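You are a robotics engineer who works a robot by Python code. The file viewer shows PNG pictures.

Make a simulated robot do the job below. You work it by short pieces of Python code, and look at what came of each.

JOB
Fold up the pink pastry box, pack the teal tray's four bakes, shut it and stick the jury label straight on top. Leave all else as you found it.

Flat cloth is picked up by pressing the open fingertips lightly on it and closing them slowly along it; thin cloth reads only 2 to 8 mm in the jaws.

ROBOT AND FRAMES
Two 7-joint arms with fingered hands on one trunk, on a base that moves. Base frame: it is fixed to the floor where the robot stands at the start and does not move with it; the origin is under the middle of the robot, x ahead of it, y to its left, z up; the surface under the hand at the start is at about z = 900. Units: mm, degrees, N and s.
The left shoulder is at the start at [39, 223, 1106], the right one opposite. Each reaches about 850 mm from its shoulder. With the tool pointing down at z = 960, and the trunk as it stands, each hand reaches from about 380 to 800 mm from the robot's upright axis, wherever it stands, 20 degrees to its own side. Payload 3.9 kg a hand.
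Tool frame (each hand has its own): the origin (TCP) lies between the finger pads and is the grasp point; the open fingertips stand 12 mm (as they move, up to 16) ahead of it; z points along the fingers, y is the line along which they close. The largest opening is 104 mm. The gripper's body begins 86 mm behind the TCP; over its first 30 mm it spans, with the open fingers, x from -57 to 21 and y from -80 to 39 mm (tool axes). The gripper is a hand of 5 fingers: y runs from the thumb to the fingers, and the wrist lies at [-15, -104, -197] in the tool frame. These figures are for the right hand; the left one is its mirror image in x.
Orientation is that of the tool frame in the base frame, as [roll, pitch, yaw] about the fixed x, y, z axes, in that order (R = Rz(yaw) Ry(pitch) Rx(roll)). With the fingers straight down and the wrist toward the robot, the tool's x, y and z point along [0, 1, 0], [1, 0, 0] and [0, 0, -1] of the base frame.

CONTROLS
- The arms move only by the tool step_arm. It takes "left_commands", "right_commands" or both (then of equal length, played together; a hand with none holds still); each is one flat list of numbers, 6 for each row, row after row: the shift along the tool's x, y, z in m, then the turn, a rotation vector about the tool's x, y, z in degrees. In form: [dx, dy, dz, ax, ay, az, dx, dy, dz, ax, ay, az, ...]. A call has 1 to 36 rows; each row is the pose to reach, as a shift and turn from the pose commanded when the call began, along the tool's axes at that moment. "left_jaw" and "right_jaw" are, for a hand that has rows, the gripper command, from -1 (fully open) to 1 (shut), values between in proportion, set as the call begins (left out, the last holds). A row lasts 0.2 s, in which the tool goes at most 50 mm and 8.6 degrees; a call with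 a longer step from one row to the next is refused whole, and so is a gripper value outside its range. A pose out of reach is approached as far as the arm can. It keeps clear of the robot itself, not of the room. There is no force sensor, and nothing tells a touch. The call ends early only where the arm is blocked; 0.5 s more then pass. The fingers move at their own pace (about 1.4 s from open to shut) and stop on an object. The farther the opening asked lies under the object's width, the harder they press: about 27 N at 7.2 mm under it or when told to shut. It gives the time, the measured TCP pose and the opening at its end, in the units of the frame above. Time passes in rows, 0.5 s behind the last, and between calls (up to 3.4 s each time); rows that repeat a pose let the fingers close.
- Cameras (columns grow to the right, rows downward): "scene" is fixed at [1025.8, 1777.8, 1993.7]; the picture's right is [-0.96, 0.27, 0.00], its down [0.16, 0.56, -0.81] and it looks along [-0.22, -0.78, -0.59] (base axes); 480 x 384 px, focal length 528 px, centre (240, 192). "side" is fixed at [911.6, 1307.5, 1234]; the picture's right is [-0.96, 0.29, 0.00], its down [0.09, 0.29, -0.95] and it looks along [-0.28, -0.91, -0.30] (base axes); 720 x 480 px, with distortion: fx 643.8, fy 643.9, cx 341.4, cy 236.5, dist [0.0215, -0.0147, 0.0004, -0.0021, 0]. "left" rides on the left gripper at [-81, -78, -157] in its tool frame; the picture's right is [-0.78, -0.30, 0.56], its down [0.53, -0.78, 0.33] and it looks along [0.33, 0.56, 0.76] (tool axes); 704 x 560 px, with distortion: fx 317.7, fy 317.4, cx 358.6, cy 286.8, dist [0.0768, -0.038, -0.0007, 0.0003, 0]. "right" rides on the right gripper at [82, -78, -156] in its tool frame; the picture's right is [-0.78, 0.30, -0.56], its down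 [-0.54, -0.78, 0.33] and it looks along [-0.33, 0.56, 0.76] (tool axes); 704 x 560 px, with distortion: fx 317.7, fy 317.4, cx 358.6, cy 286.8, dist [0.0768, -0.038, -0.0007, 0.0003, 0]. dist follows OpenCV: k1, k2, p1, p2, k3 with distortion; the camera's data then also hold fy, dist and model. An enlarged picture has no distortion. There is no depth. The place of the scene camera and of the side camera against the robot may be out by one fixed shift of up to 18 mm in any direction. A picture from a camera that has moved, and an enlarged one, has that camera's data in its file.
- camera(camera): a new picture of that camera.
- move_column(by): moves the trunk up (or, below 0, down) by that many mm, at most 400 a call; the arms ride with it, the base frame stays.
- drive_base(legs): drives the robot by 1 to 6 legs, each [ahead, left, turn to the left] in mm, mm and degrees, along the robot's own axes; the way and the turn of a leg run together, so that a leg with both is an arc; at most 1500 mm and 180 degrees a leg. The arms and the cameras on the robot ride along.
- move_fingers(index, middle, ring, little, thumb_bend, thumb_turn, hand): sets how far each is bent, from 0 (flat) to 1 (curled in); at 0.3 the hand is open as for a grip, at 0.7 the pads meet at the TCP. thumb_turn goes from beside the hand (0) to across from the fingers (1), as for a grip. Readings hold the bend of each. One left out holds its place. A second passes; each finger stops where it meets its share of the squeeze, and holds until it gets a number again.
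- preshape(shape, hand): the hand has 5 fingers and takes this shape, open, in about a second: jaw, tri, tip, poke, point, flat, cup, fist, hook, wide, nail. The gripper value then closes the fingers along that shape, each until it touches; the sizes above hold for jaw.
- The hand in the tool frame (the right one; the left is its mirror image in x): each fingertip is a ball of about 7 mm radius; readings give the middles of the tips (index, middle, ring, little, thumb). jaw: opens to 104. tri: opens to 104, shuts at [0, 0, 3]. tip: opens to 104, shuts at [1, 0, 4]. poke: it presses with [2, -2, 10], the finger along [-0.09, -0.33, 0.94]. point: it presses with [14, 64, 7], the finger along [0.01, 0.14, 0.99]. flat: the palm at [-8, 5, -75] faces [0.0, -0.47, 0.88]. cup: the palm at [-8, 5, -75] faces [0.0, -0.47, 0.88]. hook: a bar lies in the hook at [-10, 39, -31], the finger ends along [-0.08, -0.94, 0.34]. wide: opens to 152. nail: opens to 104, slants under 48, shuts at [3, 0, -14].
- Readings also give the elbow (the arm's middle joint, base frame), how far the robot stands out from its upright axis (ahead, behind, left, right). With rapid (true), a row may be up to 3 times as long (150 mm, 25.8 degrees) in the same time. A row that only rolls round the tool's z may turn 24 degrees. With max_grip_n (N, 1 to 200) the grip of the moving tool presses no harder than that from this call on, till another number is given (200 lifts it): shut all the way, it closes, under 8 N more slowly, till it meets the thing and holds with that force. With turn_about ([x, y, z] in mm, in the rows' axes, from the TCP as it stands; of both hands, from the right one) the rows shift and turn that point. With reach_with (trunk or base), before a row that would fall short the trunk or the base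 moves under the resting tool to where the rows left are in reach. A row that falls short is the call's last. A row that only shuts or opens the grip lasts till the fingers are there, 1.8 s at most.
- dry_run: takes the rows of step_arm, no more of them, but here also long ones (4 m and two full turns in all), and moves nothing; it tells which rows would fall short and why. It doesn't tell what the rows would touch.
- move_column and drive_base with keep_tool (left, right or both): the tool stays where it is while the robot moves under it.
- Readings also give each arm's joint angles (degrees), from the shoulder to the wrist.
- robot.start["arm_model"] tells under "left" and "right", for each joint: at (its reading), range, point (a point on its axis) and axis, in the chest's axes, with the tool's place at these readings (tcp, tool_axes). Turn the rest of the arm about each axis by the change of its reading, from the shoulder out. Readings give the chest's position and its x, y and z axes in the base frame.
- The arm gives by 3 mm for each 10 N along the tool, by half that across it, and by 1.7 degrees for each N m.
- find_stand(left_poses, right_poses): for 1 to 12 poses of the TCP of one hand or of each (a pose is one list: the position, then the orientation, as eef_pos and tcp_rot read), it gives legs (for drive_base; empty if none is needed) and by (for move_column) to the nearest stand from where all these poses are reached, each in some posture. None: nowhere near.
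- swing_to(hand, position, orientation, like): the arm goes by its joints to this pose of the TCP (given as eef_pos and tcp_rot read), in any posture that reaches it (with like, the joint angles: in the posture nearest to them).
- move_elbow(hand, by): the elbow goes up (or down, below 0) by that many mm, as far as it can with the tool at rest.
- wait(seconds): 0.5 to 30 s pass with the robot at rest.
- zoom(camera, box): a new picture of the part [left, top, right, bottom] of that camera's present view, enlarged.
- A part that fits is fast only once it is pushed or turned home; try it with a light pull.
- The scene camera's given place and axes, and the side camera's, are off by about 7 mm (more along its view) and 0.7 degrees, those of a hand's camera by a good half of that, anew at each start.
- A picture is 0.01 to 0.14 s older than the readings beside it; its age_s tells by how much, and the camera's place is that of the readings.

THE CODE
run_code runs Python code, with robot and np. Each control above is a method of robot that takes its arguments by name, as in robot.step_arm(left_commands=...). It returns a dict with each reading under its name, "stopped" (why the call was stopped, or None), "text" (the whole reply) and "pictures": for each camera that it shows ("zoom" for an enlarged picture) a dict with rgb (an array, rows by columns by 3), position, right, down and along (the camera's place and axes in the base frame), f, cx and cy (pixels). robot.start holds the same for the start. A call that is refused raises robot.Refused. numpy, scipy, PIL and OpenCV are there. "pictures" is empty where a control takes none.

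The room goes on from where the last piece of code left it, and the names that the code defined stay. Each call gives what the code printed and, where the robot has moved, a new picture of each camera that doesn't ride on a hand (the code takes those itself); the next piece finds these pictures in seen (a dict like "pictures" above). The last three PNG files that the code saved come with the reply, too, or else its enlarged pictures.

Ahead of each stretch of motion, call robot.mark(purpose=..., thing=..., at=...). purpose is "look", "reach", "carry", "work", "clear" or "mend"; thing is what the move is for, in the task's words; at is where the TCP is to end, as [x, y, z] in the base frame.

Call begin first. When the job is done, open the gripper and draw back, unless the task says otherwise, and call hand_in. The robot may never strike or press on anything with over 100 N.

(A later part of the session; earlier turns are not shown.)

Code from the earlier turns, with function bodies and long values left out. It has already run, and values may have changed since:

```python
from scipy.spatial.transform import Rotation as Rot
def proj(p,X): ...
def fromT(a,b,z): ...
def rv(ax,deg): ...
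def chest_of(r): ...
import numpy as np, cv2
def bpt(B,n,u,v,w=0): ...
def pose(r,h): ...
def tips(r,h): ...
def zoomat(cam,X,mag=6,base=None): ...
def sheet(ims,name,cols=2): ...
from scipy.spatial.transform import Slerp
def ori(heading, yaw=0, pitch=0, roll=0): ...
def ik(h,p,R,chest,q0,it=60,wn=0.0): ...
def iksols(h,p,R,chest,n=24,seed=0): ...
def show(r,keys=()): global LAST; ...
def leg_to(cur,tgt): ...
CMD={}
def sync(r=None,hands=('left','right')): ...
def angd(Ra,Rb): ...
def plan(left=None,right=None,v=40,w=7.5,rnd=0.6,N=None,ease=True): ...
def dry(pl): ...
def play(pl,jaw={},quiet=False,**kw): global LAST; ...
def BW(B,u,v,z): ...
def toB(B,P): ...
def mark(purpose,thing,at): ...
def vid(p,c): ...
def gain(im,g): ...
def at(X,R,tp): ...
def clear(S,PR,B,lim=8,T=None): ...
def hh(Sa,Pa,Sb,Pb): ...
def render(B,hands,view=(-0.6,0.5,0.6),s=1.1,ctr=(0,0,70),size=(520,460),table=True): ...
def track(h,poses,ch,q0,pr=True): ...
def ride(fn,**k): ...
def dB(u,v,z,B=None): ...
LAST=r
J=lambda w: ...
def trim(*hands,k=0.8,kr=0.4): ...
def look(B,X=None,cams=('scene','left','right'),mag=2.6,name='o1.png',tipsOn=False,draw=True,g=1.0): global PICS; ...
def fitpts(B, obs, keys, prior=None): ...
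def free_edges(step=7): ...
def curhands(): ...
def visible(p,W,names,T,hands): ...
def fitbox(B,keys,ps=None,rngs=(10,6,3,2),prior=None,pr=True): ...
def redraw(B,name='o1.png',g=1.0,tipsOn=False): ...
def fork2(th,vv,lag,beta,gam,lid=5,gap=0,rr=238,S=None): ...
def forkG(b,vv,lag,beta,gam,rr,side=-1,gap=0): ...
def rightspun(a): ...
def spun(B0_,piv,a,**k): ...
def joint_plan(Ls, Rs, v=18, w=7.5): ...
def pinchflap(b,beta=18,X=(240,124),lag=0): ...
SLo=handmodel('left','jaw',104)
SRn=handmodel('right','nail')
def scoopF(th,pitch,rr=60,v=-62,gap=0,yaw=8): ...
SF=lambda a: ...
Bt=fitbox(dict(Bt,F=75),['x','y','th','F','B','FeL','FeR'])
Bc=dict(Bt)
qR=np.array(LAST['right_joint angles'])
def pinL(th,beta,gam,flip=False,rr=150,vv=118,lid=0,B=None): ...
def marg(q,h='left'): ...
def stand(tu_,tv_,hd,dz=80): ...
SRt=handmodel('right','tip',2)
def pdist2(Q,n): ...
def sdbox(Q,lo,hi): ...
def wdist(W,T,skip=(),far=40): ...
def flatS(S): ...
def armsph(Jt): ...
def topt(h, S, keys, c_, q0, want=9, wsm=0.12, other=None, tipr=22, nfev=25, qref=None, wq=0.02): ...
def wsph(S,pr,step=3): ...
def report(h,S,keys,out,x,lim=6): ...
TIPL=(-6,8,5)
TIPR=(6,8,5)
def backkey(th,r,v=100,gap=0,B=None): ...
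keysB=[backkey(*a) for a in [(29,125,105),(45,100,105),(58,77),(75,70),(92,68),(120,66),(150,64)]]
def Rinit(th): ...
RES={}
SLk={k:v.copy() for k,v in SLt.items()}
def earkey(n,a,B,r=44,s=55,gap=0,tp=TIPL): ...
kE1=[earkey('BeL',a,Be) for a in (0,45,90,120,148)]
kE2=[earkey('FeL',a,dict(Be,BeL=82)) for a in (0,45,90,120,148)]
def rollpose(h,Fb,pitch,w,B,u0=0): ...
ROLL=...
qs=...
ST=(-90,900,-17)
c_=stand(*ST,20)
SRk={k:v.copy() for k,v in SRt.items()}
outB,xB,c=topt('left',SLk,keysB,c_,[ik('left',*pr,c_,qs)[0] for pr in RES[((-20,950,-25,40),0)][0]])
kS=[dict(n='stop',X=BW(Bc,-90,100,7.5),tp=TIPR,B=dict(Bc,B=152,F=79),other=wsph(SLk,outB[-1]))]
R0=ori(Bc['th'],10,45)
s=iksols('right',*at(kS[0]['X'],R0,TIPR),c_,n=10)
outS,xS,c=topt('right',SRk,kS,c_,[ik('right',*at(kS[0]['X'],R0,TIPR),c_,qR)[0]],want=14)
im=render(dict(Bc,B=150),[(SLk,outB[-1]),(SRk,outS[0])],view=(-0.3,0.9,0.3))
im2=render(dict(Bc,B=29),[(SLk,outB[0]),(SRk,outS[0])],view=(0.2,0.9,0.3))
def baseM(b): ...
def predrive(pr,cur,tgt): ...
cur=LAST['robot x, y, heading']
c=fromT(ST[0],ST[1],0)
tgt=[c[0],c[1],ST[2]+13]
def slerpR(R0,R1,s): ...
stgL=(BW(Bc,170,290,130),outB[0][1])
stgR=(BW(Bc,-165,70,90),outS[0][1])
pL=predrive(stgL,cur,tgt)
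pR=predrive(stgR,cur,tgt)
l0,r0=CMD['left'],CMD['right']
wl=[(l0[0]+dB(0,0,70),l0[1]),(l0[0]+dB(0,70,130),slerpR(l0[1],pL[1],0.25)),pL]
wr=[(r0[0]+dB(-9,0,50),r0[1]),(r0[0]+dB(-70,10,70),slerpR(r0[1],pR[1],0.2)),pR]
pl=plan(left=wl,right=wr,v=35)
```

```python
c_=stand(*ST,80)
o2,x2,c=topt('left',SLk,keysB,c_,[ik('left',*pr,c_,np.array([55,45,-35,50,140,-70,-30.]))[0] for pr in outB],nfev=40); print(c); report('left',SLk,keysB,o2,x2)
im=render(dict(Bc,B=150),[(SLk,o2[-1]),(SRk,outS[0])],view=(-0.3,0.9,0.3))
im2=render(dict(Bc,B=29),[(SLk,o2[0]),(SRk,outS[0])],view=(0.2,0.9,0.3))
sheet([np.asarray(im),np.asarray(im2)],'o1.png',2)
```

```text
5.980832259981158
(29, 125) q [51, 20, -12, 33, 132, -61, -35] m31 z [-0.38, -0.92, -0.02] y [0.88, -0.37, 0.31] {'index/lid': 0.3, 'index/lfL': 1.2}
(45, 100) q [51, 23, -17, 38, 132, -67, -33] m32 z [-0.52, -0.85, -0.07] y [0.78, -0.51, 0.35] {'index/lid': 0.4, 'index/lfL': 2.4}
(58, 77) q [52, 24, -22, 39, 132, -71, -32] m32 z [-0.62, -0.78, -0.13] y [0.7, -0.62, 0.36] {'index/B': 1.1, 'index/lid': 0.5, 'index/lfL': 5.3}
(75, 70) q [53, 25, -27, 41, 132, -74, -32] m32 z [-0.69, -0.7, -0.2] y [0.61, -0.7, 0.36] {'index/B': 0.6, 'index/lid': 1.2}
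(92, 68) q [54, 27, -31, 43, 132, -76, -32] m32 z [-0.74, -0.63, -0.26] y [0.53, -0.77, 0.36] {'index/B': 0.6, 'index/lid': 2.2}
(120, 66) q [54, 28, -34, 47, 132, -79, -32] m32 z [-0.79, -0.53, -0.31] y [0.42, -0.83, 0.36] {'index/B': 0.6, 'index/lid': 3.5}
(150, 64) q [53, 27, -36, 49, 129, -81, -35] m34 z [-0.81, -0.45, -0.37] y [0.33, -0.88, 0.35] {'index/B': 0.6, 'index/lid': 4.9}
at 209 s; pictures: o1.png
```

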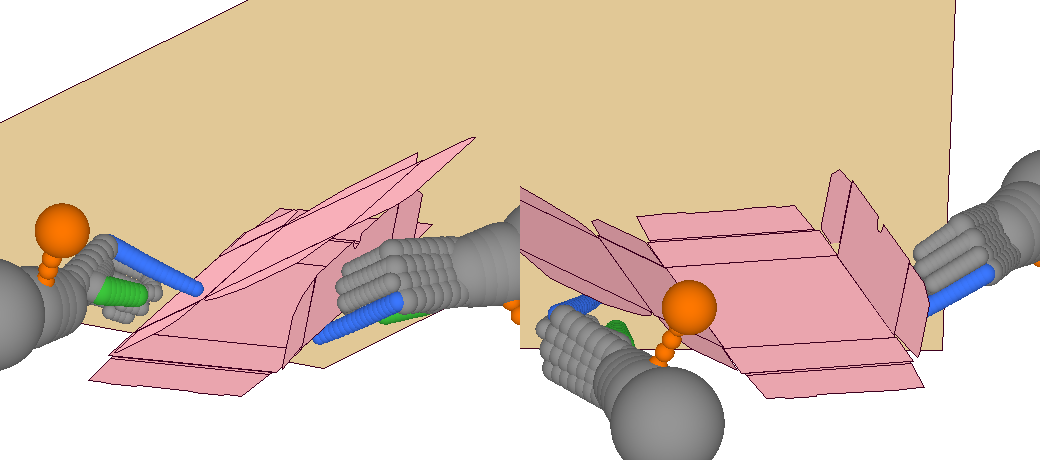

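```python
ST=(-75,900,-17); c=fromT(ST[0],ST[1],0); tgt=[c[0],c[1],ST[2]+13]
stgL=(BW(Bc,185,290,120),o2[0][1]); stgR=(BW(Bc,-145,70,120),slerpR(ori(Bc['th'],0,30),outS[0][1],0.6))
pL=predrive(stgL,cur,tgt); pR=predrive(stgR,cur,tgt)
wl=[(l0[0]+dB(0,0,70),l0[1]),(l0[0]+dB(0,70,130),slerpR(l0[1],pL[1],0.25)),pL]
wr=[(r0[0]+dB(-9,0,50),r0[1]),(r0[0]+dB(-70,10,75),slerpR(r0[1],pR[1],0.25)),pR]
pl=plan(left=wl,right=wr,v=35); d=dry(pl)
print([clear(S,p,Bt,5) for h,S in (('left',SLo),('right',SRn)) for p in pl[h] if clear(S,p,Bt,5)])
if 'every row' in d['text']:
    mark('reach','back wall of the box',pL[0]); r=play(pl)
    r=robot.preshape(shape='poke',hand='left'); r=robot.preshape(shape='poke',hand='right'); show(r,('left_fingertips','right_fingertips','left_bend'))
    r=ride(robot.drive_base,legs=[leg_to(LAST['robot x, y, heading'],tgt)]); print(tgt)
    look(Bt)
```

```text
DRY every row is in reach
left fingertips at the last pose, as now bent (base frame): [[218.0, 1138.0, 1039.0], [223.0, 1139.0, 1023.0], [227.0, 1145.0, 1007.0], [222.0, 1164.0, 992.0], [114.0, 1104.0, 998.0]]
right fingertips at the last pose, as now bent (base frame): [[59.0, 756.0, 1045.0], [51.0, 710.0, 1051.0], [59.0, 698.0, 1062.0], [64.0, 691.0, 1072.0], [65.0, 710.0, 1011.0]]
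[]
t 215.0 stopped: None | base [-315.5, 658.7, 12.1] chest [-332.7, 656.4, 1189.3]
left T [ 412.9 1059.5 1014.7] rot [95.3, 72.2, 24.7] w 101.7 jaw q [31, 44, -10, 58, 143, -62, -21] elbT [   4. 1157.  992.]
right T [ 236.5  706.2 1019.7] rot [135.3, 32.0, 160.4] w 44.2 nail q [66, 52, -87, 137, -11, -31, 47] elbT [  51.  237. 1097.]
>> left joints allow a turn about the tool's z of: [30.0, -120.0]
>> right joints allow a turn about the tool's z of: [130.0, -150.0]
left rows 18 meas-cmd T [-3.   2.  -5.3] ang 0.74
right rows 18 meas-cmd T [ 1.1  1.9 -0.3] ang 0.25
t 218.2 stopped: None | base [-315.5, 658.7, 12.1] chest [-332.8, 656.3, 1189.3]
left T [ 412.8 1059.2 1014.7] rot [95.8, 72.1, 25.3] w 0.0 poke q [31, 44, -10, 58, 143, -62, -21] elbT [   4. 1157.  992.]
right T [ 236.4  706.2 1019.8] rot [135.3, 31.9, 160.5] w 0.1 poke q [66, 52, -87, 137, -11, -31, 47] elbT [  48.  242. 1096.]
left_fingertips [[-1.3, -0.1, 3.4], [8.8, -4.2, -47.0], [25.5, -7.4, -55.6], [37.2, -8.9, -60.9], [-6.1, -2.7, -40.9]]
right_fingertips [[2.6, 5.5, 4.5], [-9.4, -2.7, -42.7], [-24.8, -6.9, -52.3], [-36.2, -7.5, -57.5], [11.0, 1.1, -37.2]]
left_bend [0.71, 0.93, 0.95, 0.96, 1.0, 1.0]
t 220.3 stopped: None | base [-269.8, 857.7, -4.5] chest [-291.3, 862.0, 1190.1]
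left T [ 573.  1067.8 1013.4] rot [95.3, 72.2, 8.2] w 0.0 poke q [31, 44, -10, 58, 143, -62, -21] elbT [ 211. 1277.  994.]
right T [ 302.4  781.5 1020.1] rot [135.4, 31.9, 143.8] w 0.1 poke q [66, 52, -87, 137, -11, -31, 47] elbT [  -8.  388. 1095.]
[np.float64(-275.53370376837114), np.float64(860.0617292309219), -4]
at 220 s; pictures: scene, side, o1.png
```

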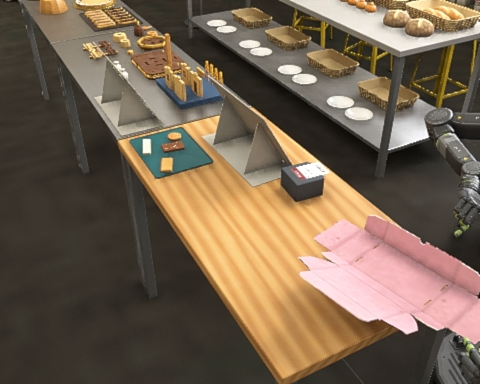

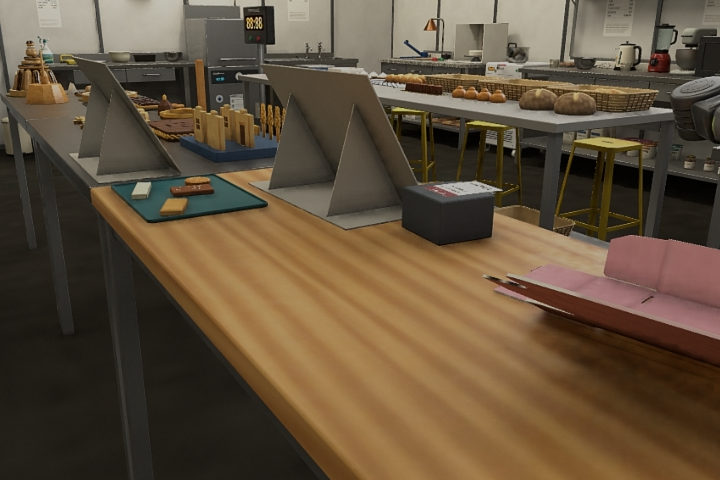

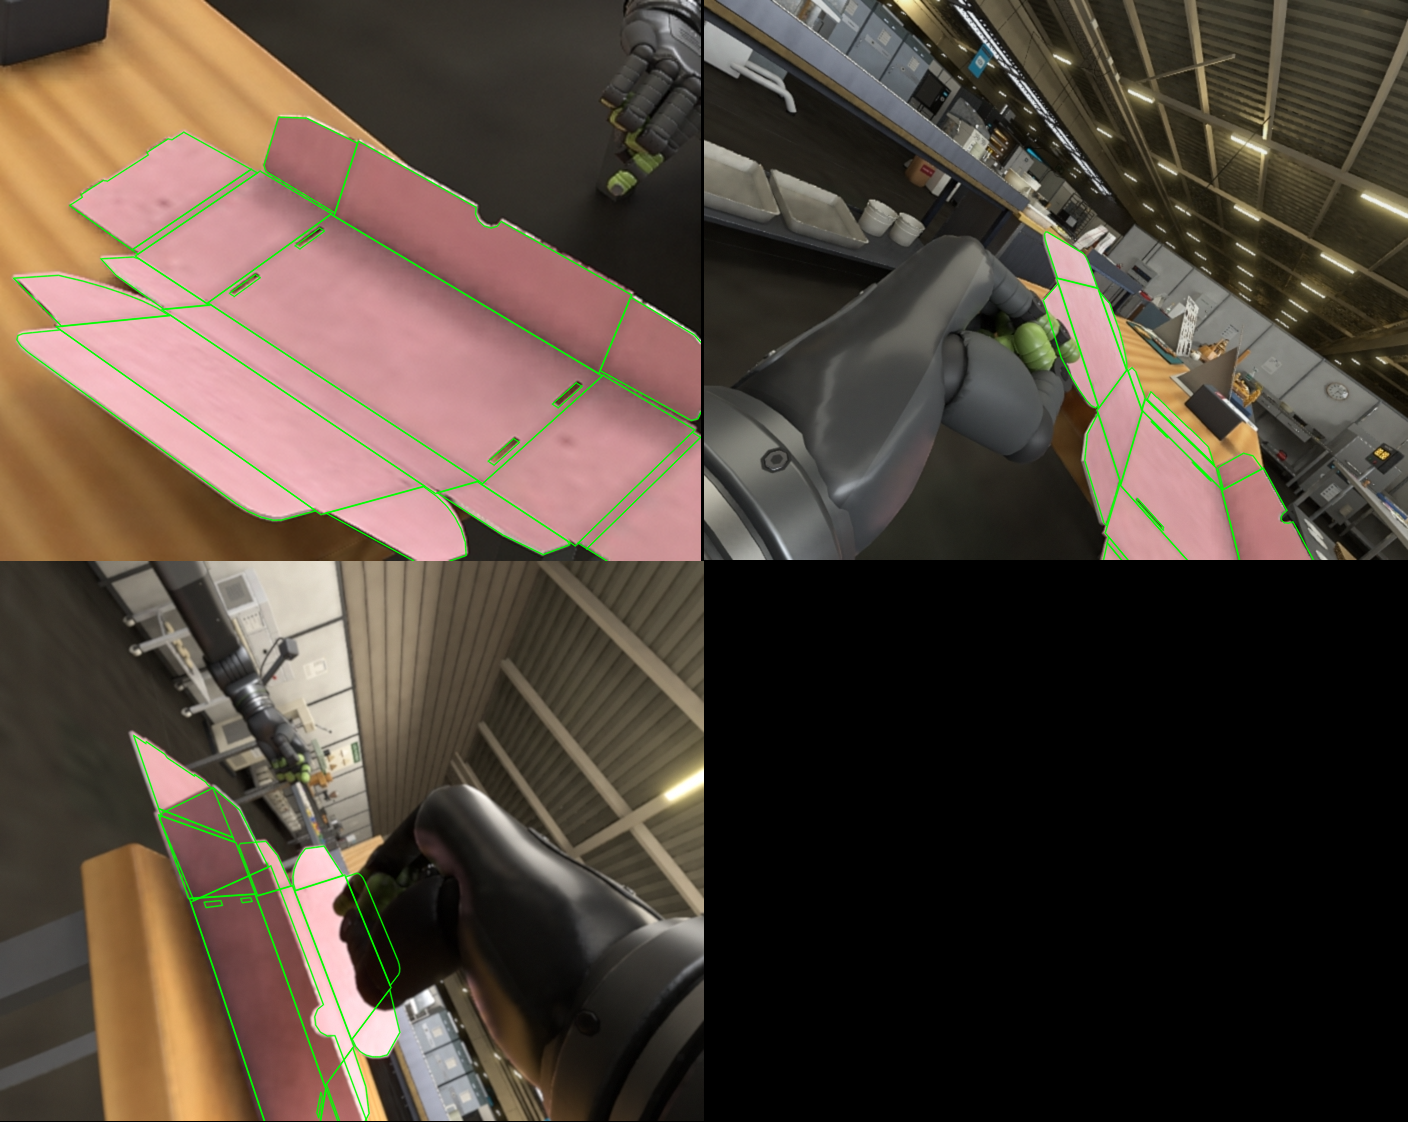

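```python
def chain(pts,rad,step=5):
    pts=np.array(pts,float); out=[]
    for i in range(len(pts)-1):
        n=max(2,int(np.linalg.norm(pts[i+1]-pts[i])/step))
        for s in np.linspace(0,1,n,endpoint=(i==len(pts)-2)): out.append(np.r_[pts[i]+(pts[i+1]-pts[i])*s,rad[i]+(rad[i+1]-rad[i])*s])
    return np.array(out)
def mirror(S): return {k:v*np.array([-1,1,1,1]) for k,v in S.items()}
SRk={k:v.copy() for k,v in SRt.items()}
SRk['index']=chain([(6,31,-81),(4,24,-35),(2.5,9,-12),(2,0,3.4)],[10,9,8,7])
SRk['thumb']=chain([(0,-32,-88),(2,-38,-52),(6,-22,-26),(6,-3,-41)],[14,12,10,8])
SLk=mirror(SRk); PKL=(-2,0,3.4); PKR=(2,0,3.4)
def drawS(p,S,pr,im=None):
    im=np.ascontiguousarray(gain(p['rgb'],1.4)) if im is None else im
    for k in ('index','thumb','middle','little'):
        for a in S[k][::2]:
            W=pr[0]+pr[1]@a[:3]; uv=proj(p,W); cv2.circle(im,(int(uv[0]),int(uv[1])),int(a[3]*p['f']/((W-p['position'])@p['along'])),(255,0,0) if k=='index' else (0,255,255) if k=='thumb' else (90,90,255),1)
    return im
PL,PR_=pose(LAST,'left'),pose(LAST,'right')
a=zoomat('right',PL[0]+PL[1]@[0,0,-40],6); b=zoomat('scene',PR_[0]+PR_[1]@[0,0,-40],6); c=zoomat('left',PL[0]+PL[1]@[0,0,-40],2)
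sheet([drawS(a,SLk,PL),cv2.resize(drawS(b,SRk,PR_),(704,560)),drawS(c,SLk,PL)],'o1.png',2)
```

```text
at 220 s; pictures: o1.png
```

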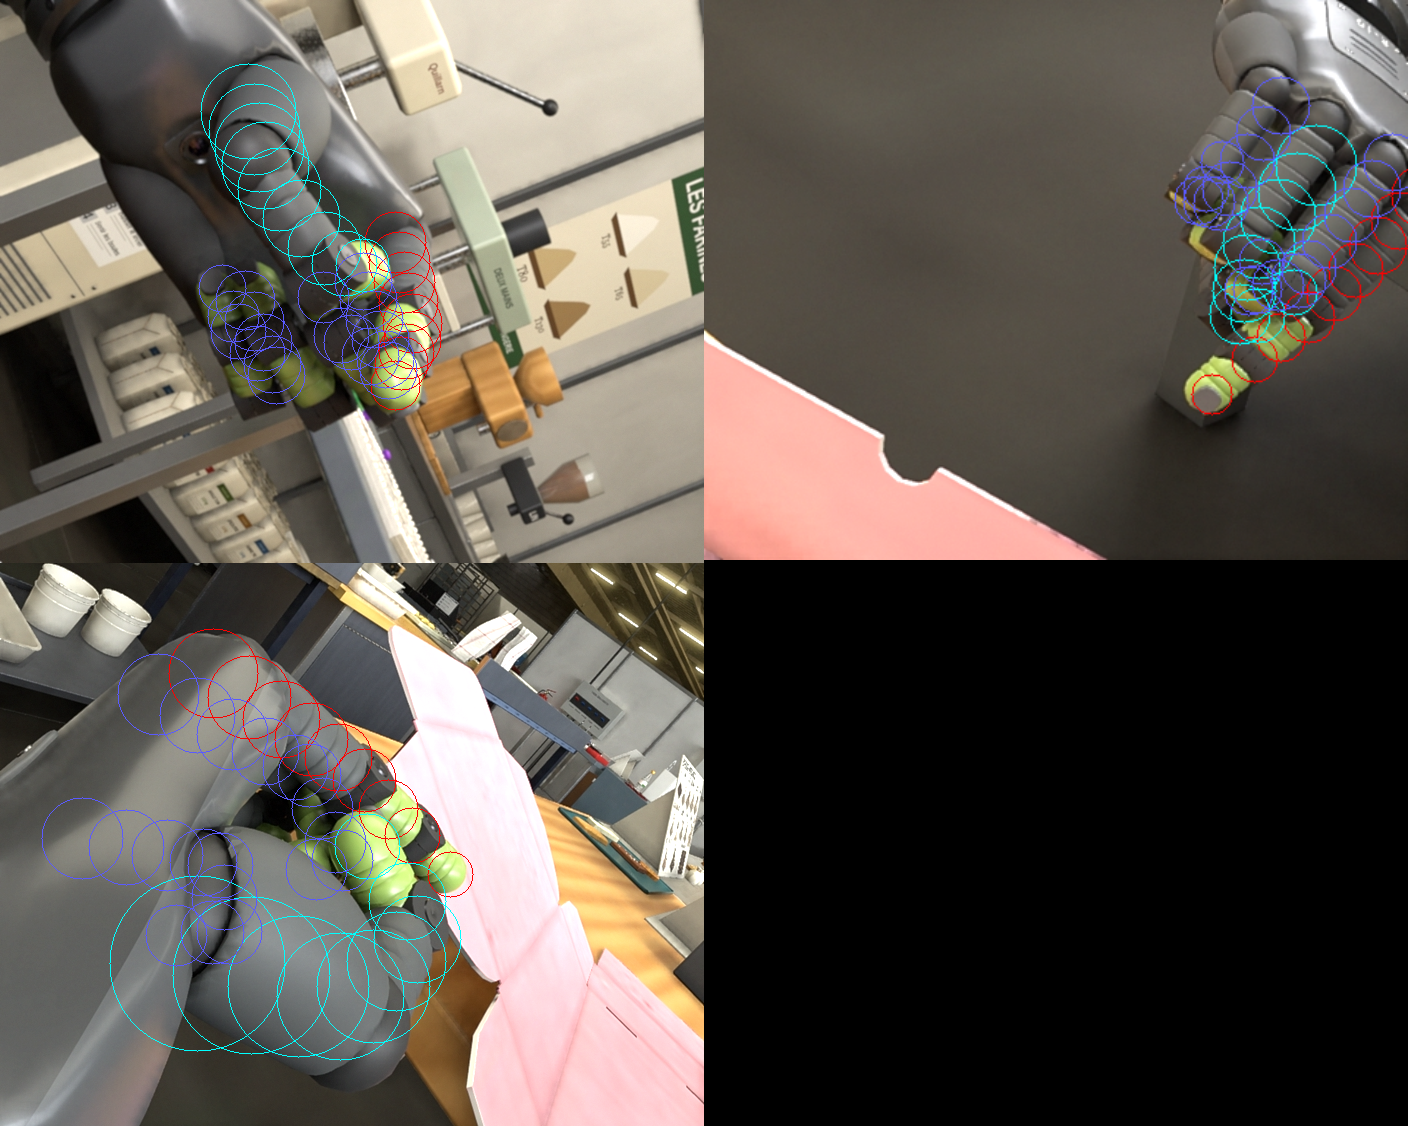

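```python
SRk['thumb']=chain([(0,-32,-88),(2,-43,-52),(6,-22,-29),(6,-3,-41)],[14,12,10,8]); SRk['index']=chain([(6,31,-81),(4,20,-35),(2.5,7,-12),(2,0,3.4)],[10,9,8,7])
for k in ('middle','ring','little'): SRk[k]=SRt[k]+np.c_[np.zeros((len(SRt[k]),2)),np.clip((SRt[k][:,2]+60)/30,0,1)*4,np.zeros(len(SRt[k]))]
SLk=mirror(SRk)
print(LAST['left_fingertips'][0],LAST['right_fingertips'][0])
look(Bt); Bt=fitbox(Bt,['x','y','th','F','B']); Bc=dict(Bt,FeL=0,FeR=0)
ch=chest_of(LAST); qL=np.array(LAST['left_joint angles']); qR=np.array(LAST['right_joint angles'])
keysB=[dict(backkey(*a),tp=PKL) for a in [(29,122,103,8),(45,100,103),(58,78),(75,71),(92,68),(120,66),(151,64)]]
keysB[0]['B']=dict(Bc,B=29)
outB,xB,c=topt('left',SLk,keysB,ch,x2,nfev=40); print(c); report('left',SLk,keysB,outB,xB)
kS=[dict(n='stop',X=BW(Bc,-90.5,100,7.5),tp=PKR,B=dict(Bc,B=153,F=79),other=wsph(SLk,outB[-1]),R=CMD['right'][1],wR=0.08)]
outS,xS,c=topt('right',SRk,kS,ch,[ik('right',*at(kS[0]['X'],CMD['right'][1],PKR),ch,qR)[0]],want=12); print(c); report('right',SRk,kS,outS,xS,lim=20); print(angd(outS[0][1],CMD['right'][1]))
```

```text
[-1.3, -0.1, 3.4] [1.9, 1.4, 2.6]
{'x': 279.2, 'y': 831.4, 'th': 26.1, 'F': 75.7, 'B': 28.7} T [459.  747.3] med 0.9 {'F': 74, 'B': 5, 'lid': 6, 'tuck': 72, 'FeL': 39, 'BeL': 53, 'OL': 20, 'IL': 26, 'lfL': 51, 'FeR': 46, 'BeR': 40, 'OR': 21, 'IR': 70, 'lfR': 71, 'base': 42}
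1253.8975930972592
(29, 122) q [49, 42, -68, 92, 154, 52, -16] m10 z [0.46, -0.83, -0.31] y [0.89, 0.43, 0.18] {'index/lid': 3.5, 'thumb/lid': -0.2, 'palm/BeL': -3.4, 'index/lfL': -10.2, 'middle/lfL': -7.6, 'ring/lfL': 4.8, 'thumb/lfL': -3.1}
(45, 100) q [45, 49, -63, 90, 137, 17, 14] m27 z [0.04, -0.99, -0.09] y [1.0, 0.04, -0.02] {'index/lid': 0.5, 'index/lfL': 1.7, 'middle/lfL': 3.2, 'thumb/lfL': -9.4}
(58, 78) q [53, 25, -30, 34, 134, -72, -18] m30 z [-0.69, -0.72, -0.05] y [0.71, -0.69, 0.12] {'index/B': 1.5, 'index/lid': 0.5, 'thumb/lfL': 1.4}
(75, 71) q [52, 26, -32, 40, 132, -73, -24] m32 z [-0.72, -0.66, -0.19] y [0.62, -0.75, 0.24] {'index/B': 0.5, 'index/lid': 1.0}
(92, 68) q [51, 27, -32, 44, 132, -75, -29] m32 z [-0.74, -0.62, -0.25] y [0.53, -0.78, 0.33] {'index/B': 0.5, 'index/lid': 2.3}
(120, 66) q [48, 28, -33, 50, 132, -76, -32] m32 z [-0.77, -0.56, -0.3] y [0.44, -0.81, 0.38] {'index/B': 0.5, 'index/lid': 3.5}
(151, 64) q [46, 28, -35, 53, 132, -75, -36] m32 z [-0.78, -0.52, -0.34] y [0.38, -0.83, 0.4] {'index/B': 0.5, 'index/lid': 4.9}
10.664422321059101
stop q [63, 39, -96, 114, -18, -10, 15] m30 z [0.9, 0.02, -0.44] y [0.07, 0.98, 0.19] {'index/base': 4.2, 'index/F': 1.3, 'middle/F': 16.0, 'ring/F': 9.3, 'little/F': 9.6, 'little/lid': 16.9, 'palm/lid': 18.0, 'little/tuck': 16.0, 'palm/tuck': 13.6, 'index/FeL': 13.8, 'middle/FeL': 16.8, 'ring/FeL': 9.9, 'little/FeL': 14.4, 'index/OL': 17.4, 'little/lfL': 18.1, 'index/table': 0.5, 'thumb/table': 4.0}
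38.5630746903421
at 220 s; pictures: o1.png
```

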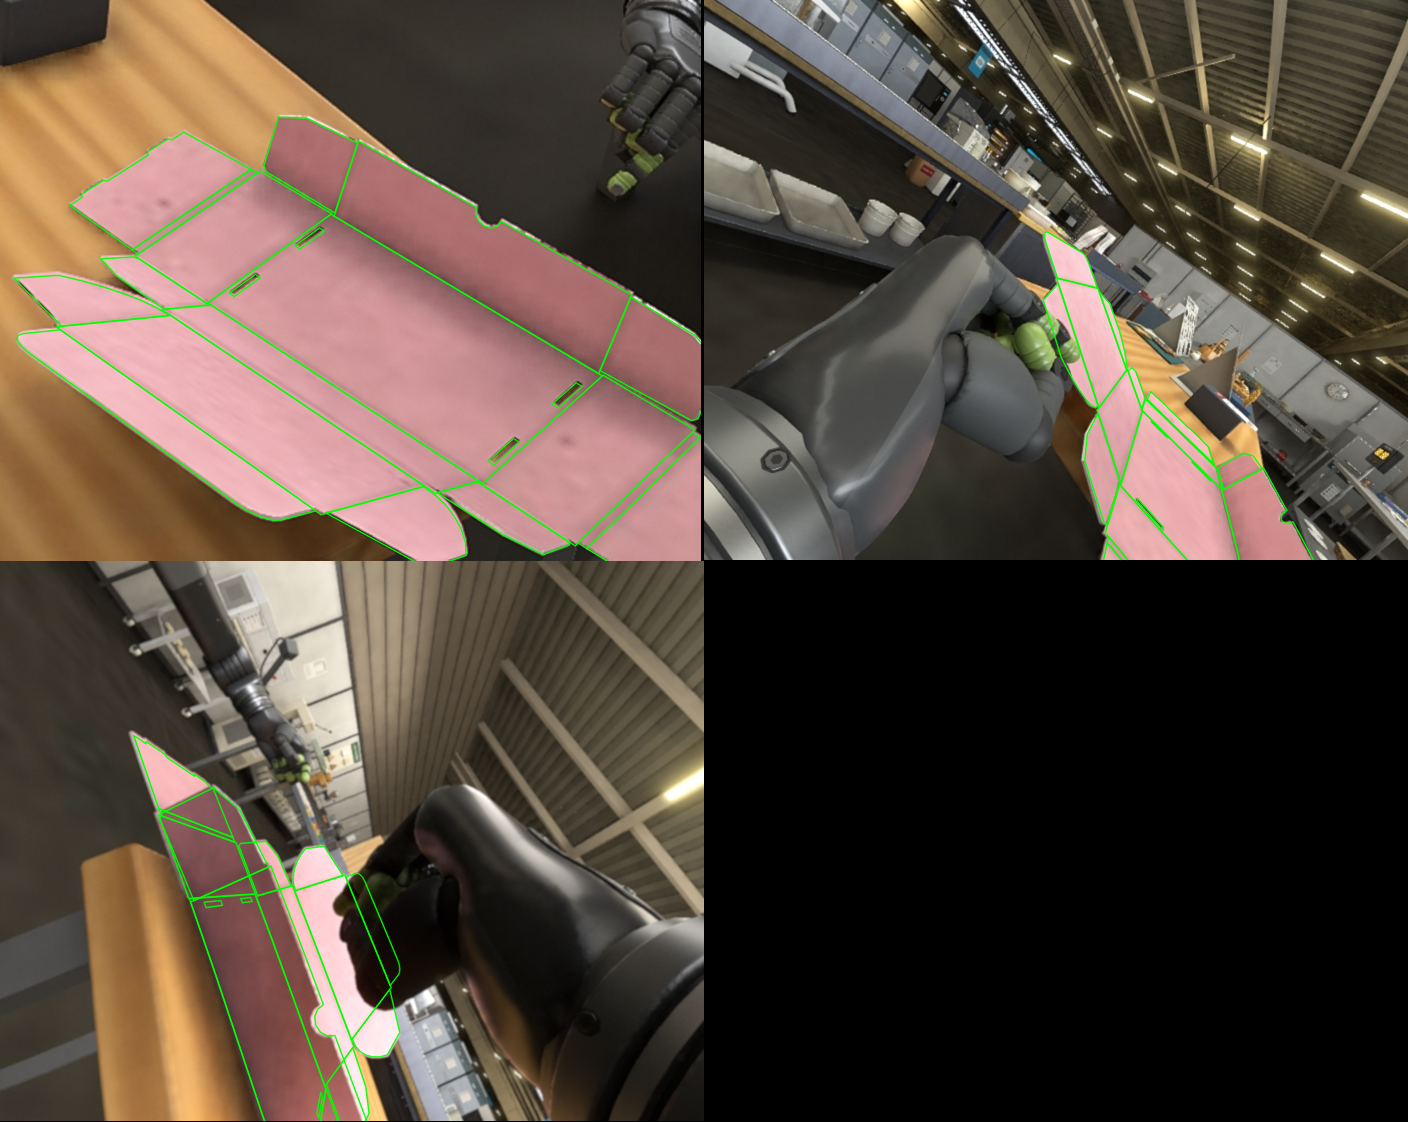

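```python
keysB=[dict(backkey(*a),tp=PKL) for a in [(29,118,122,7),(45,100,112),(60,78,104),(75,71),(92,68),(120,66),(151,64)]]
qi=np.array([53,25,-30,34,134,-72,-18.])
outB,xB,c=topt('left',SLk,keysB,ch,[ik('left',*at(k['X'],o[1],PKL),ch,qi)[0] for k,o in zip(keysB,o2)],nfev=40,want=7); print(c); report('left',SLk,keysB,outB,xB)
kS[0].update(R=slerpR(outS[0][1],ori(Bc['th'],30,55),0.3),wR=0.05)
outS,xS,c=topt('right',SRk,kS,ch,xS,want=10); print(c); report('right',SRk,kS,outS,xS,lim=14)
trim('left','right')
Rl0=outB[0][1]; Rr0=outS[0][1]
wl=[(outB[0][0]+dB(15,110,-5),Rl0),(outB[0][0],Rl0,18)]
wr=[(outS[0][0]+dB(-40,0,22),Rr0),(outS[0][0]+dB(-2,0,1.5),Rr0,12)]
pl=plan(left=wl,right=wr,v=30); d=dry(pl)
for h,S in (('left',SLk),('right',SRk)): print(h,[clear(S,p,Bt,6) for p in pl[h]])
```

```text
14.63010897340643
(29, 118) q [45, 20, -9, 33, 132, -62, -39] m31 z [-0.36, -0.93, -0.02] y [0.87, -0.34, 0.37] {'thumb/lfL': 3.6}
(45, 100) q [46, 19, -10, 33, 133, -71, -40] m31 z [-0.49, -0.87, 0.02] y [0.79, -0.43, 0.43] {'index/lid': 0.5, 'index/lfL': 0.5, 'thumb/lfL': 0.8}
(60, 78) q [51, 24, -26, 37, 133, -72, -34] m31 z [-0.64, -0.74, -0.18] y [0.66, -0.66, 0.37] {'index/B': 1.5, 'index/lid': 0.5, 'index/lfL': 3.2, 'thumb/lfL': 2.8}
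(75, 71) q [51, 25, -29, 40, 132, -74, -32] m32 z [-0.69, -0.69, -0.22] y [0.59, -0.72, 0.36] {'index/B': 0.5, 'index/lid': 1.0, 'thumb/BeL': 5.5}
(92, 68) q [51, 26, -30, 44, 131, -76, -31] m33 z [-0.74, -0.63, -0.25] y [0.53, -0.77, 0.37] {'index/B': 0.5, 'index/lid': 2.3}
(120, 66) q [49, 26, -32, 48, 131, -78, -31] m33 z [-0.79, -0.55, -0.28] y [0.44, -0.82, 0.37] {'index/B': 0.5, 'index/lid': 3.5}
(151, 64) q [46, 26, -33, 50, 130, -79, -33] m34 z [-0.81, -0.5, -0.31] y [0.38, -0.85, 0.37] {'index/B': 0.5, 'index/lid': 4.9}
1.325107996809057
stop q [66, 39, -98, 113, -24, -6, 21] m31 z [0.9, 0.06, -0.44] y [0.02, 0.98, 0.18] {'index/base': 4.2, 'index/F': 1.3, 'ring/F': 10.2, 'little/F': 10.0, 'palm/tuck': 13.8, 'index/FeL': 13.8, 'ring/FeL': 10.9, 'index/table': 0.5, 'thumb/table': 4.2}
DRY every row is in reach
left fingertips at the last pose, as now bent (base frame): [[396.0, 1025.0, 943.0], [392.0, 1075.0, 933.0], [393.0, 1084.0, 917.0], [396.0, 1090.0, 905.0], [388.0, 1068.0, 947.0]]
right fingertips at the last pose, as now bent (base frame): [[152.0, 880.0, 909.0], [120.0, 853.0, 940.0], [122.0, 847.0, 957.0], [124.0, 843.0, 970.0], [117.0, 856.0, 924.0]]
left [{}, {}, {}, {}, {}, {}, {}, {}, {}, {'thumb/lfL': 4.9}, {'thumb/lfL': 3.0}]
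right [{}, {}, {}, {}, {}, {}, {}, {}, {}, {'index/F': 5.2, 'index/table': 3.8}, {'index/F': 2.4, 'index/table': 2.0, 'thumb/table': 5.7}]
at 220 s; pictures: scene, side
```

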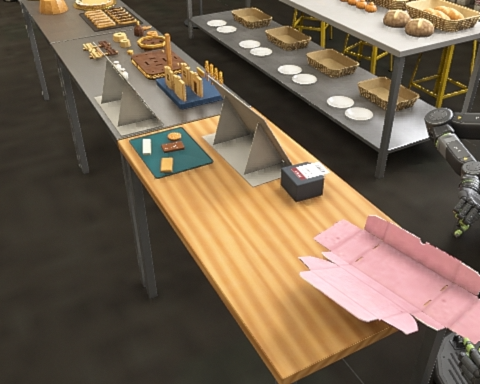

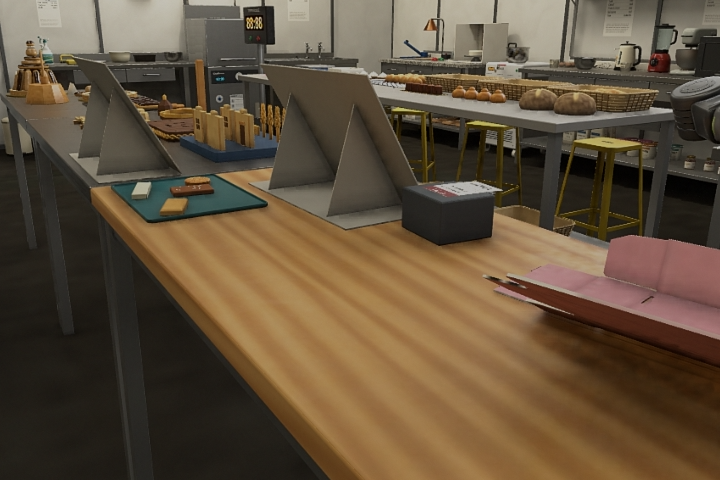

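```python
mark('reach','back wall of the box',outB[0][0]); r=play(pl); look(Bt,tipsOn=True); print(toB(Bc,tips(r,'right')[0]),toB(Bc,tips(r,'left')[0]))
```

```text
t 223.0 stopped: None | base [-269.8, 857.7, -4.5] chest [-291.9, 860.1, 1191.2]
left T [619.  910.8 941.4] rot [94.6, 68.5, 9.6] w 0.0 poke q [45, 20, -10, 34, 133, -61, -40] elbT [ 264. 1145.  982.]
right T [344.1 821.3 912.1] rot [157.4, 61.7, -175.2] w 0.1 poke q [66, 40, -98, 114, -27, -6, 25] elbT [  47.  421. 1076.]
>> left joints allow a turn about the tool's z of: [10.0, -110.0]
>> right joints allow a turn about the tool's z of: [90.0, -70.0]
left rows 11 meas-cmd T [ 1.1 -1.9 -1.5] ang 0.6
right rows 11 meas-cmd T [-0.2 -1.3 -0.1] ang 0.19
[-93.6 100.    9.5] [191.2 119.9  42.5]
at 223 s; pictures: scene, side, o1.png
```

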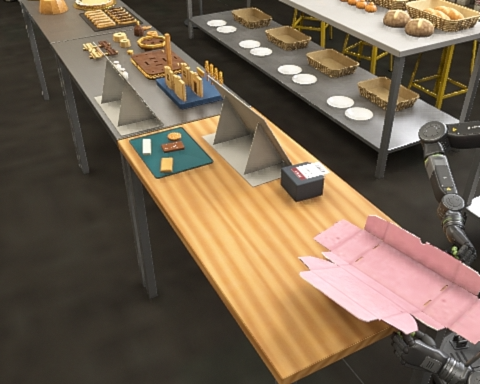

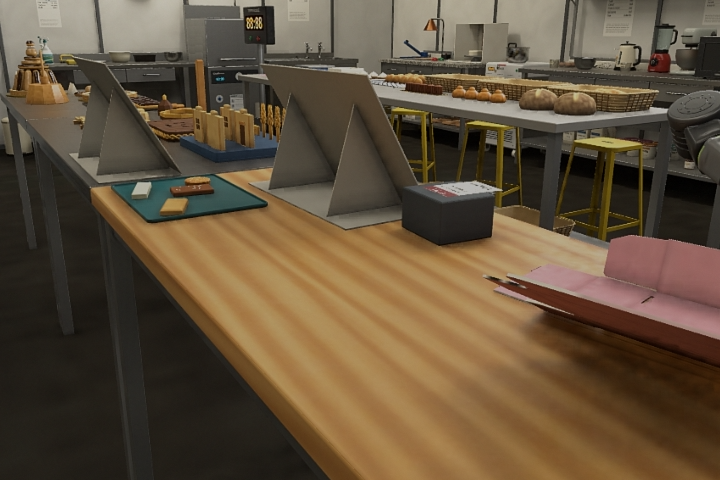

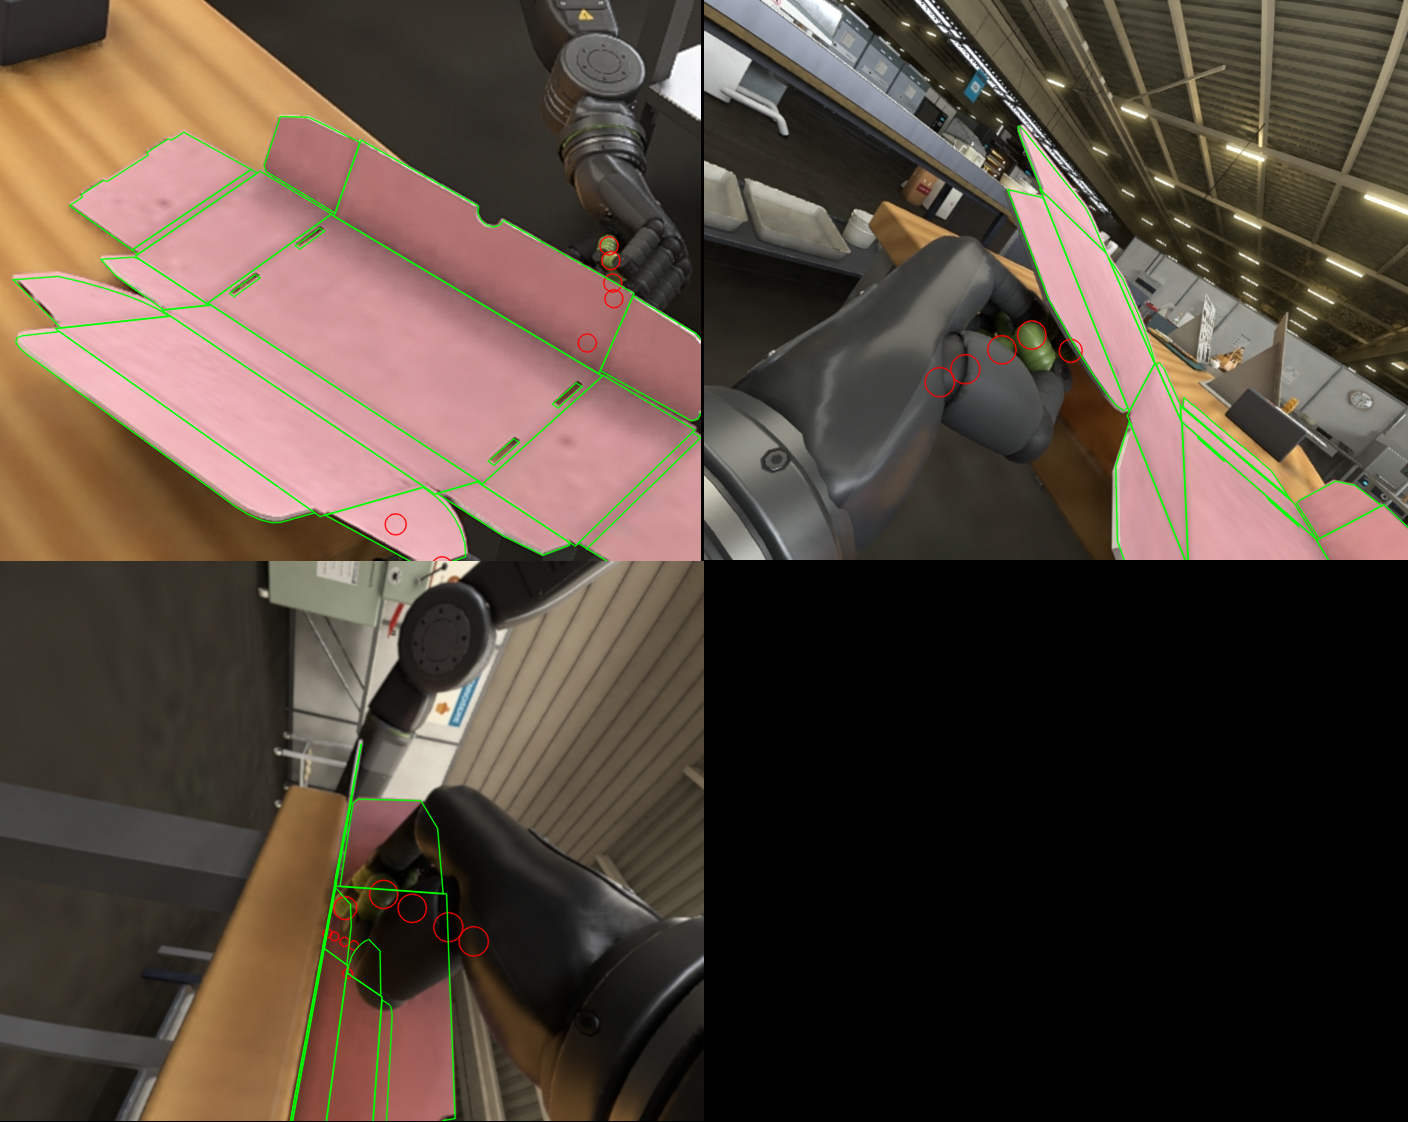

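```python
trim('left')
wl=[(o[0]+dB(-s,0,0),o[1]) for o,s in zip(outB[1:5],(0,1,2,3))]
pl=plan(left=wl,v=12,rnd=0.3); d=dry(pl); d2=dry(plan(left=wl+[(o[0]+dB(-4,0,0),o[1]) for o in outB[5:]],v=12,rnd=0.3))
if 'every row' in d['text'] and 'every row' in d2['text']:
    mark('work','back wall of the box',wl[-1][0]); r=play(pl); look(dict(Bt,B=92),tipsOn=True); print(toB(Bc,tips(r,'right')[0]),toB(Bc,tips(r,'left')[0]))
```

```text
DRY every row is in reach
left fingertips at the last pose, as now bent (base frame): [[309.0, 959.0, 969.0], [330.0, 1005.0, 971.0], [337.0, 1016.0, 957.0], [343.0, 1022.0, 948.0], [321.0, 999.0, 983.0]]
DRY every row is in reach
left fingertips at the last pose, as now bent (base frame): [[255.0, 932.0, 940.0], [283.0, 975.0, 944.0], [293.0, 986.0, 932.0], [300.0, 991.0, 922.0], [274.0, 969.0, 956.0]]
t 225.8 stopped: None | base [-269.8, 857.7, -4.5] chest [-291.8, 860.0, 1190.7]
left T [520.1 867.3 968.4] rot [125.3, 63.5, 8.9] w 0.0 poke q [49, 25, -24, 46, 126, -76, -29] elbT [ 274. 1157.  995.]
right T [343.5 821.2 912.7] rot [157.4, 61.7, -175.1] w 0.1 poke q [66, 40, -98, 114, -27, -6, 25] elbT [  47.  424. 1075.]
>> left joints allow a turn about the tool's z of: [20.0, -120.0]
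left rows 12 meas-cmd T [ 0.1  1.2 -0.4] ang 0.26
[-94.5  98.7   8.7] [ 84.7 100.5  70.2]
at 226 s; pictures: scene, side, o1.png
```

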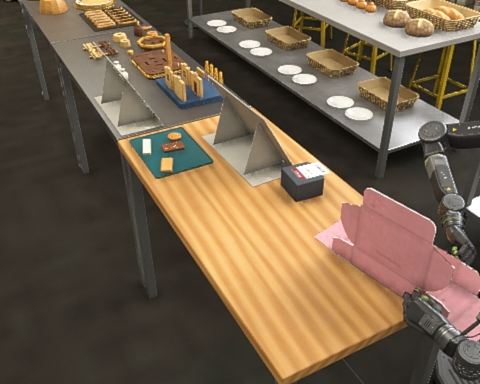

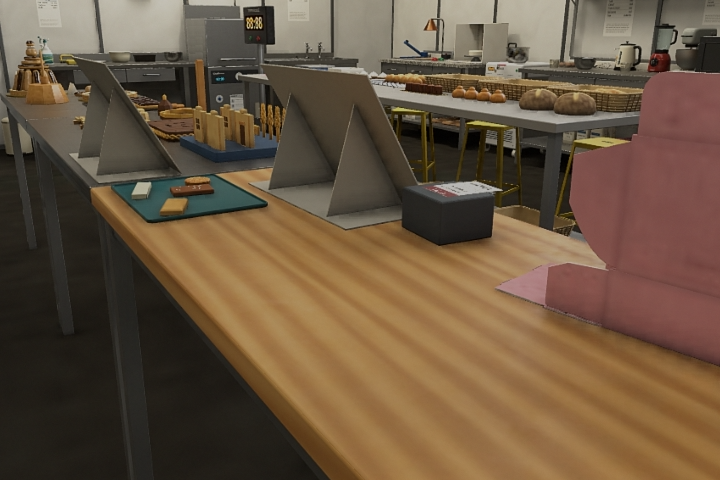

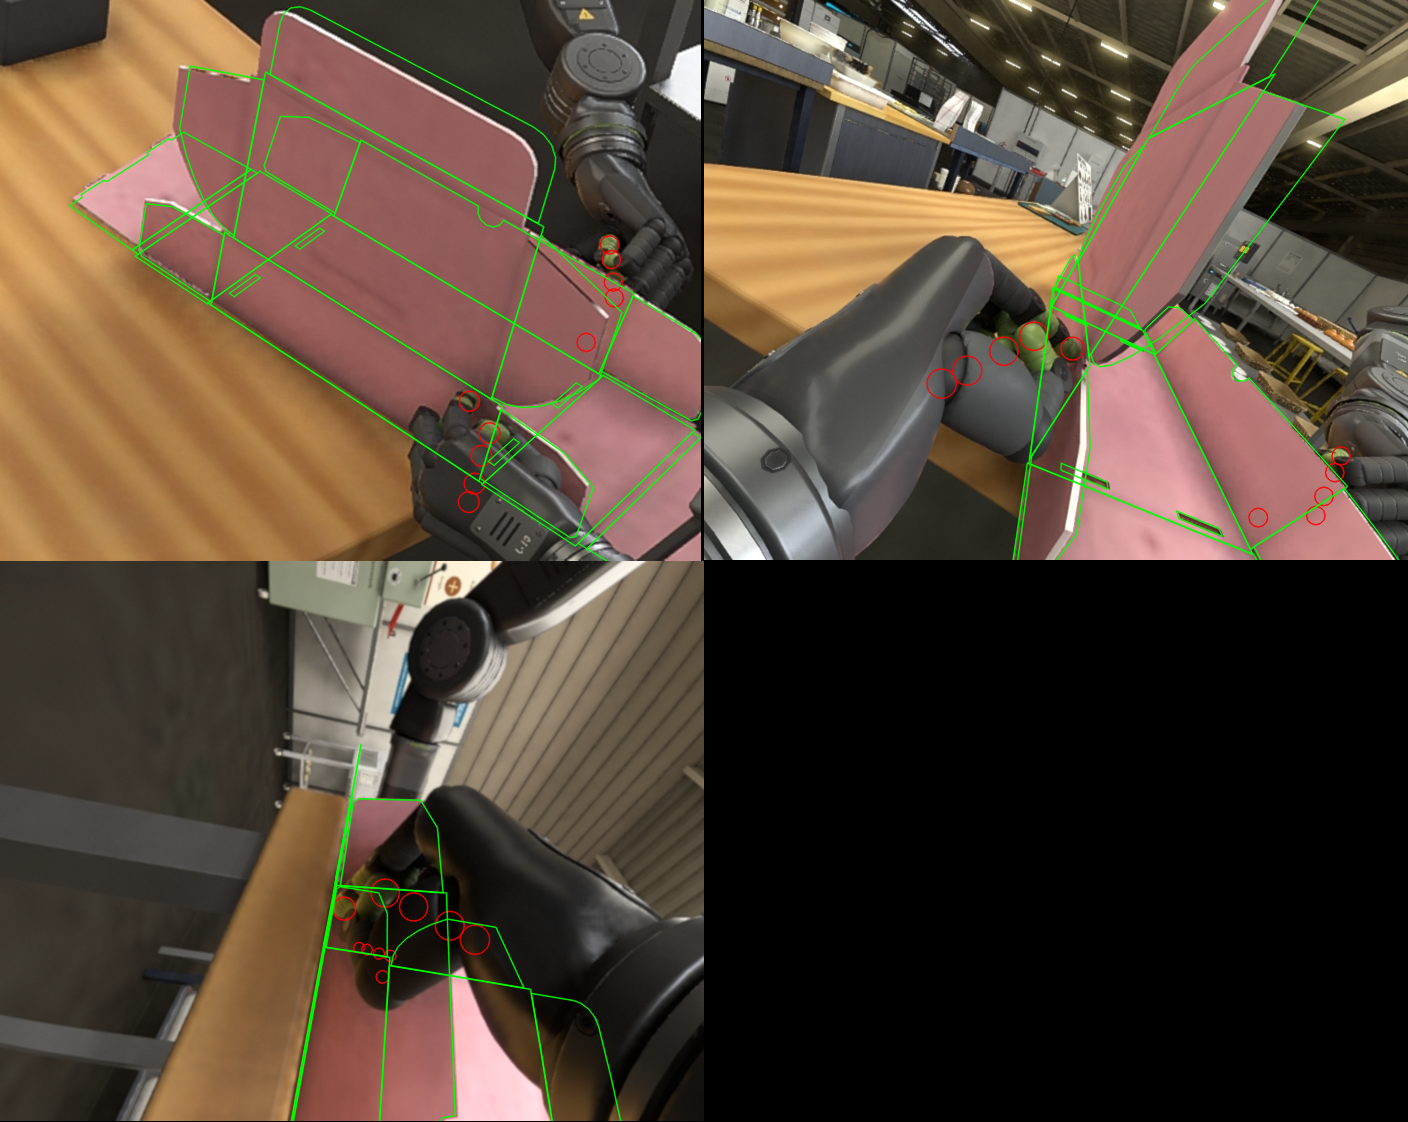

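```python
Bt=fitbox(dict(Bt,B=87,rx=0,ry=0),['x','y','th','B','lid','lfL','F','ry','z']); redraw(Bt)
print(toB(Bc,BW(Bt,-79,100,0)),toB(Bc,BW(Bt,79,100,0)), bpt(Bt,'base',79,100),bpt(Bt,'base',-79,100))
```

```text
{'x': 278.2, 'y': 828.4, 'th': 25.5, 'B': 88.4, 'lid': -1.0, 'lfL': 0.4, 'F': 71.4, 'ry': -1.1, 'z': 900.3} T [457.4 744.6] med 0.46 {'F': 47, 'B': 3, 'lid': 6, 'tuck': 57, 'FeL': 36, 'BeL': 32, 'OL': 10, 'lfL': 39, 'BeR': 41, 'OR': 27, 'IR': 30, 'lfR': 50, 'base': 10, 'FeR': 25}
[-80.1  98.6   0.3] [77.9 96.8  0.3] [306.4 952.6 903.4] [163.8 884.7 900.2]
at 226 s; pictures: o1.png
```

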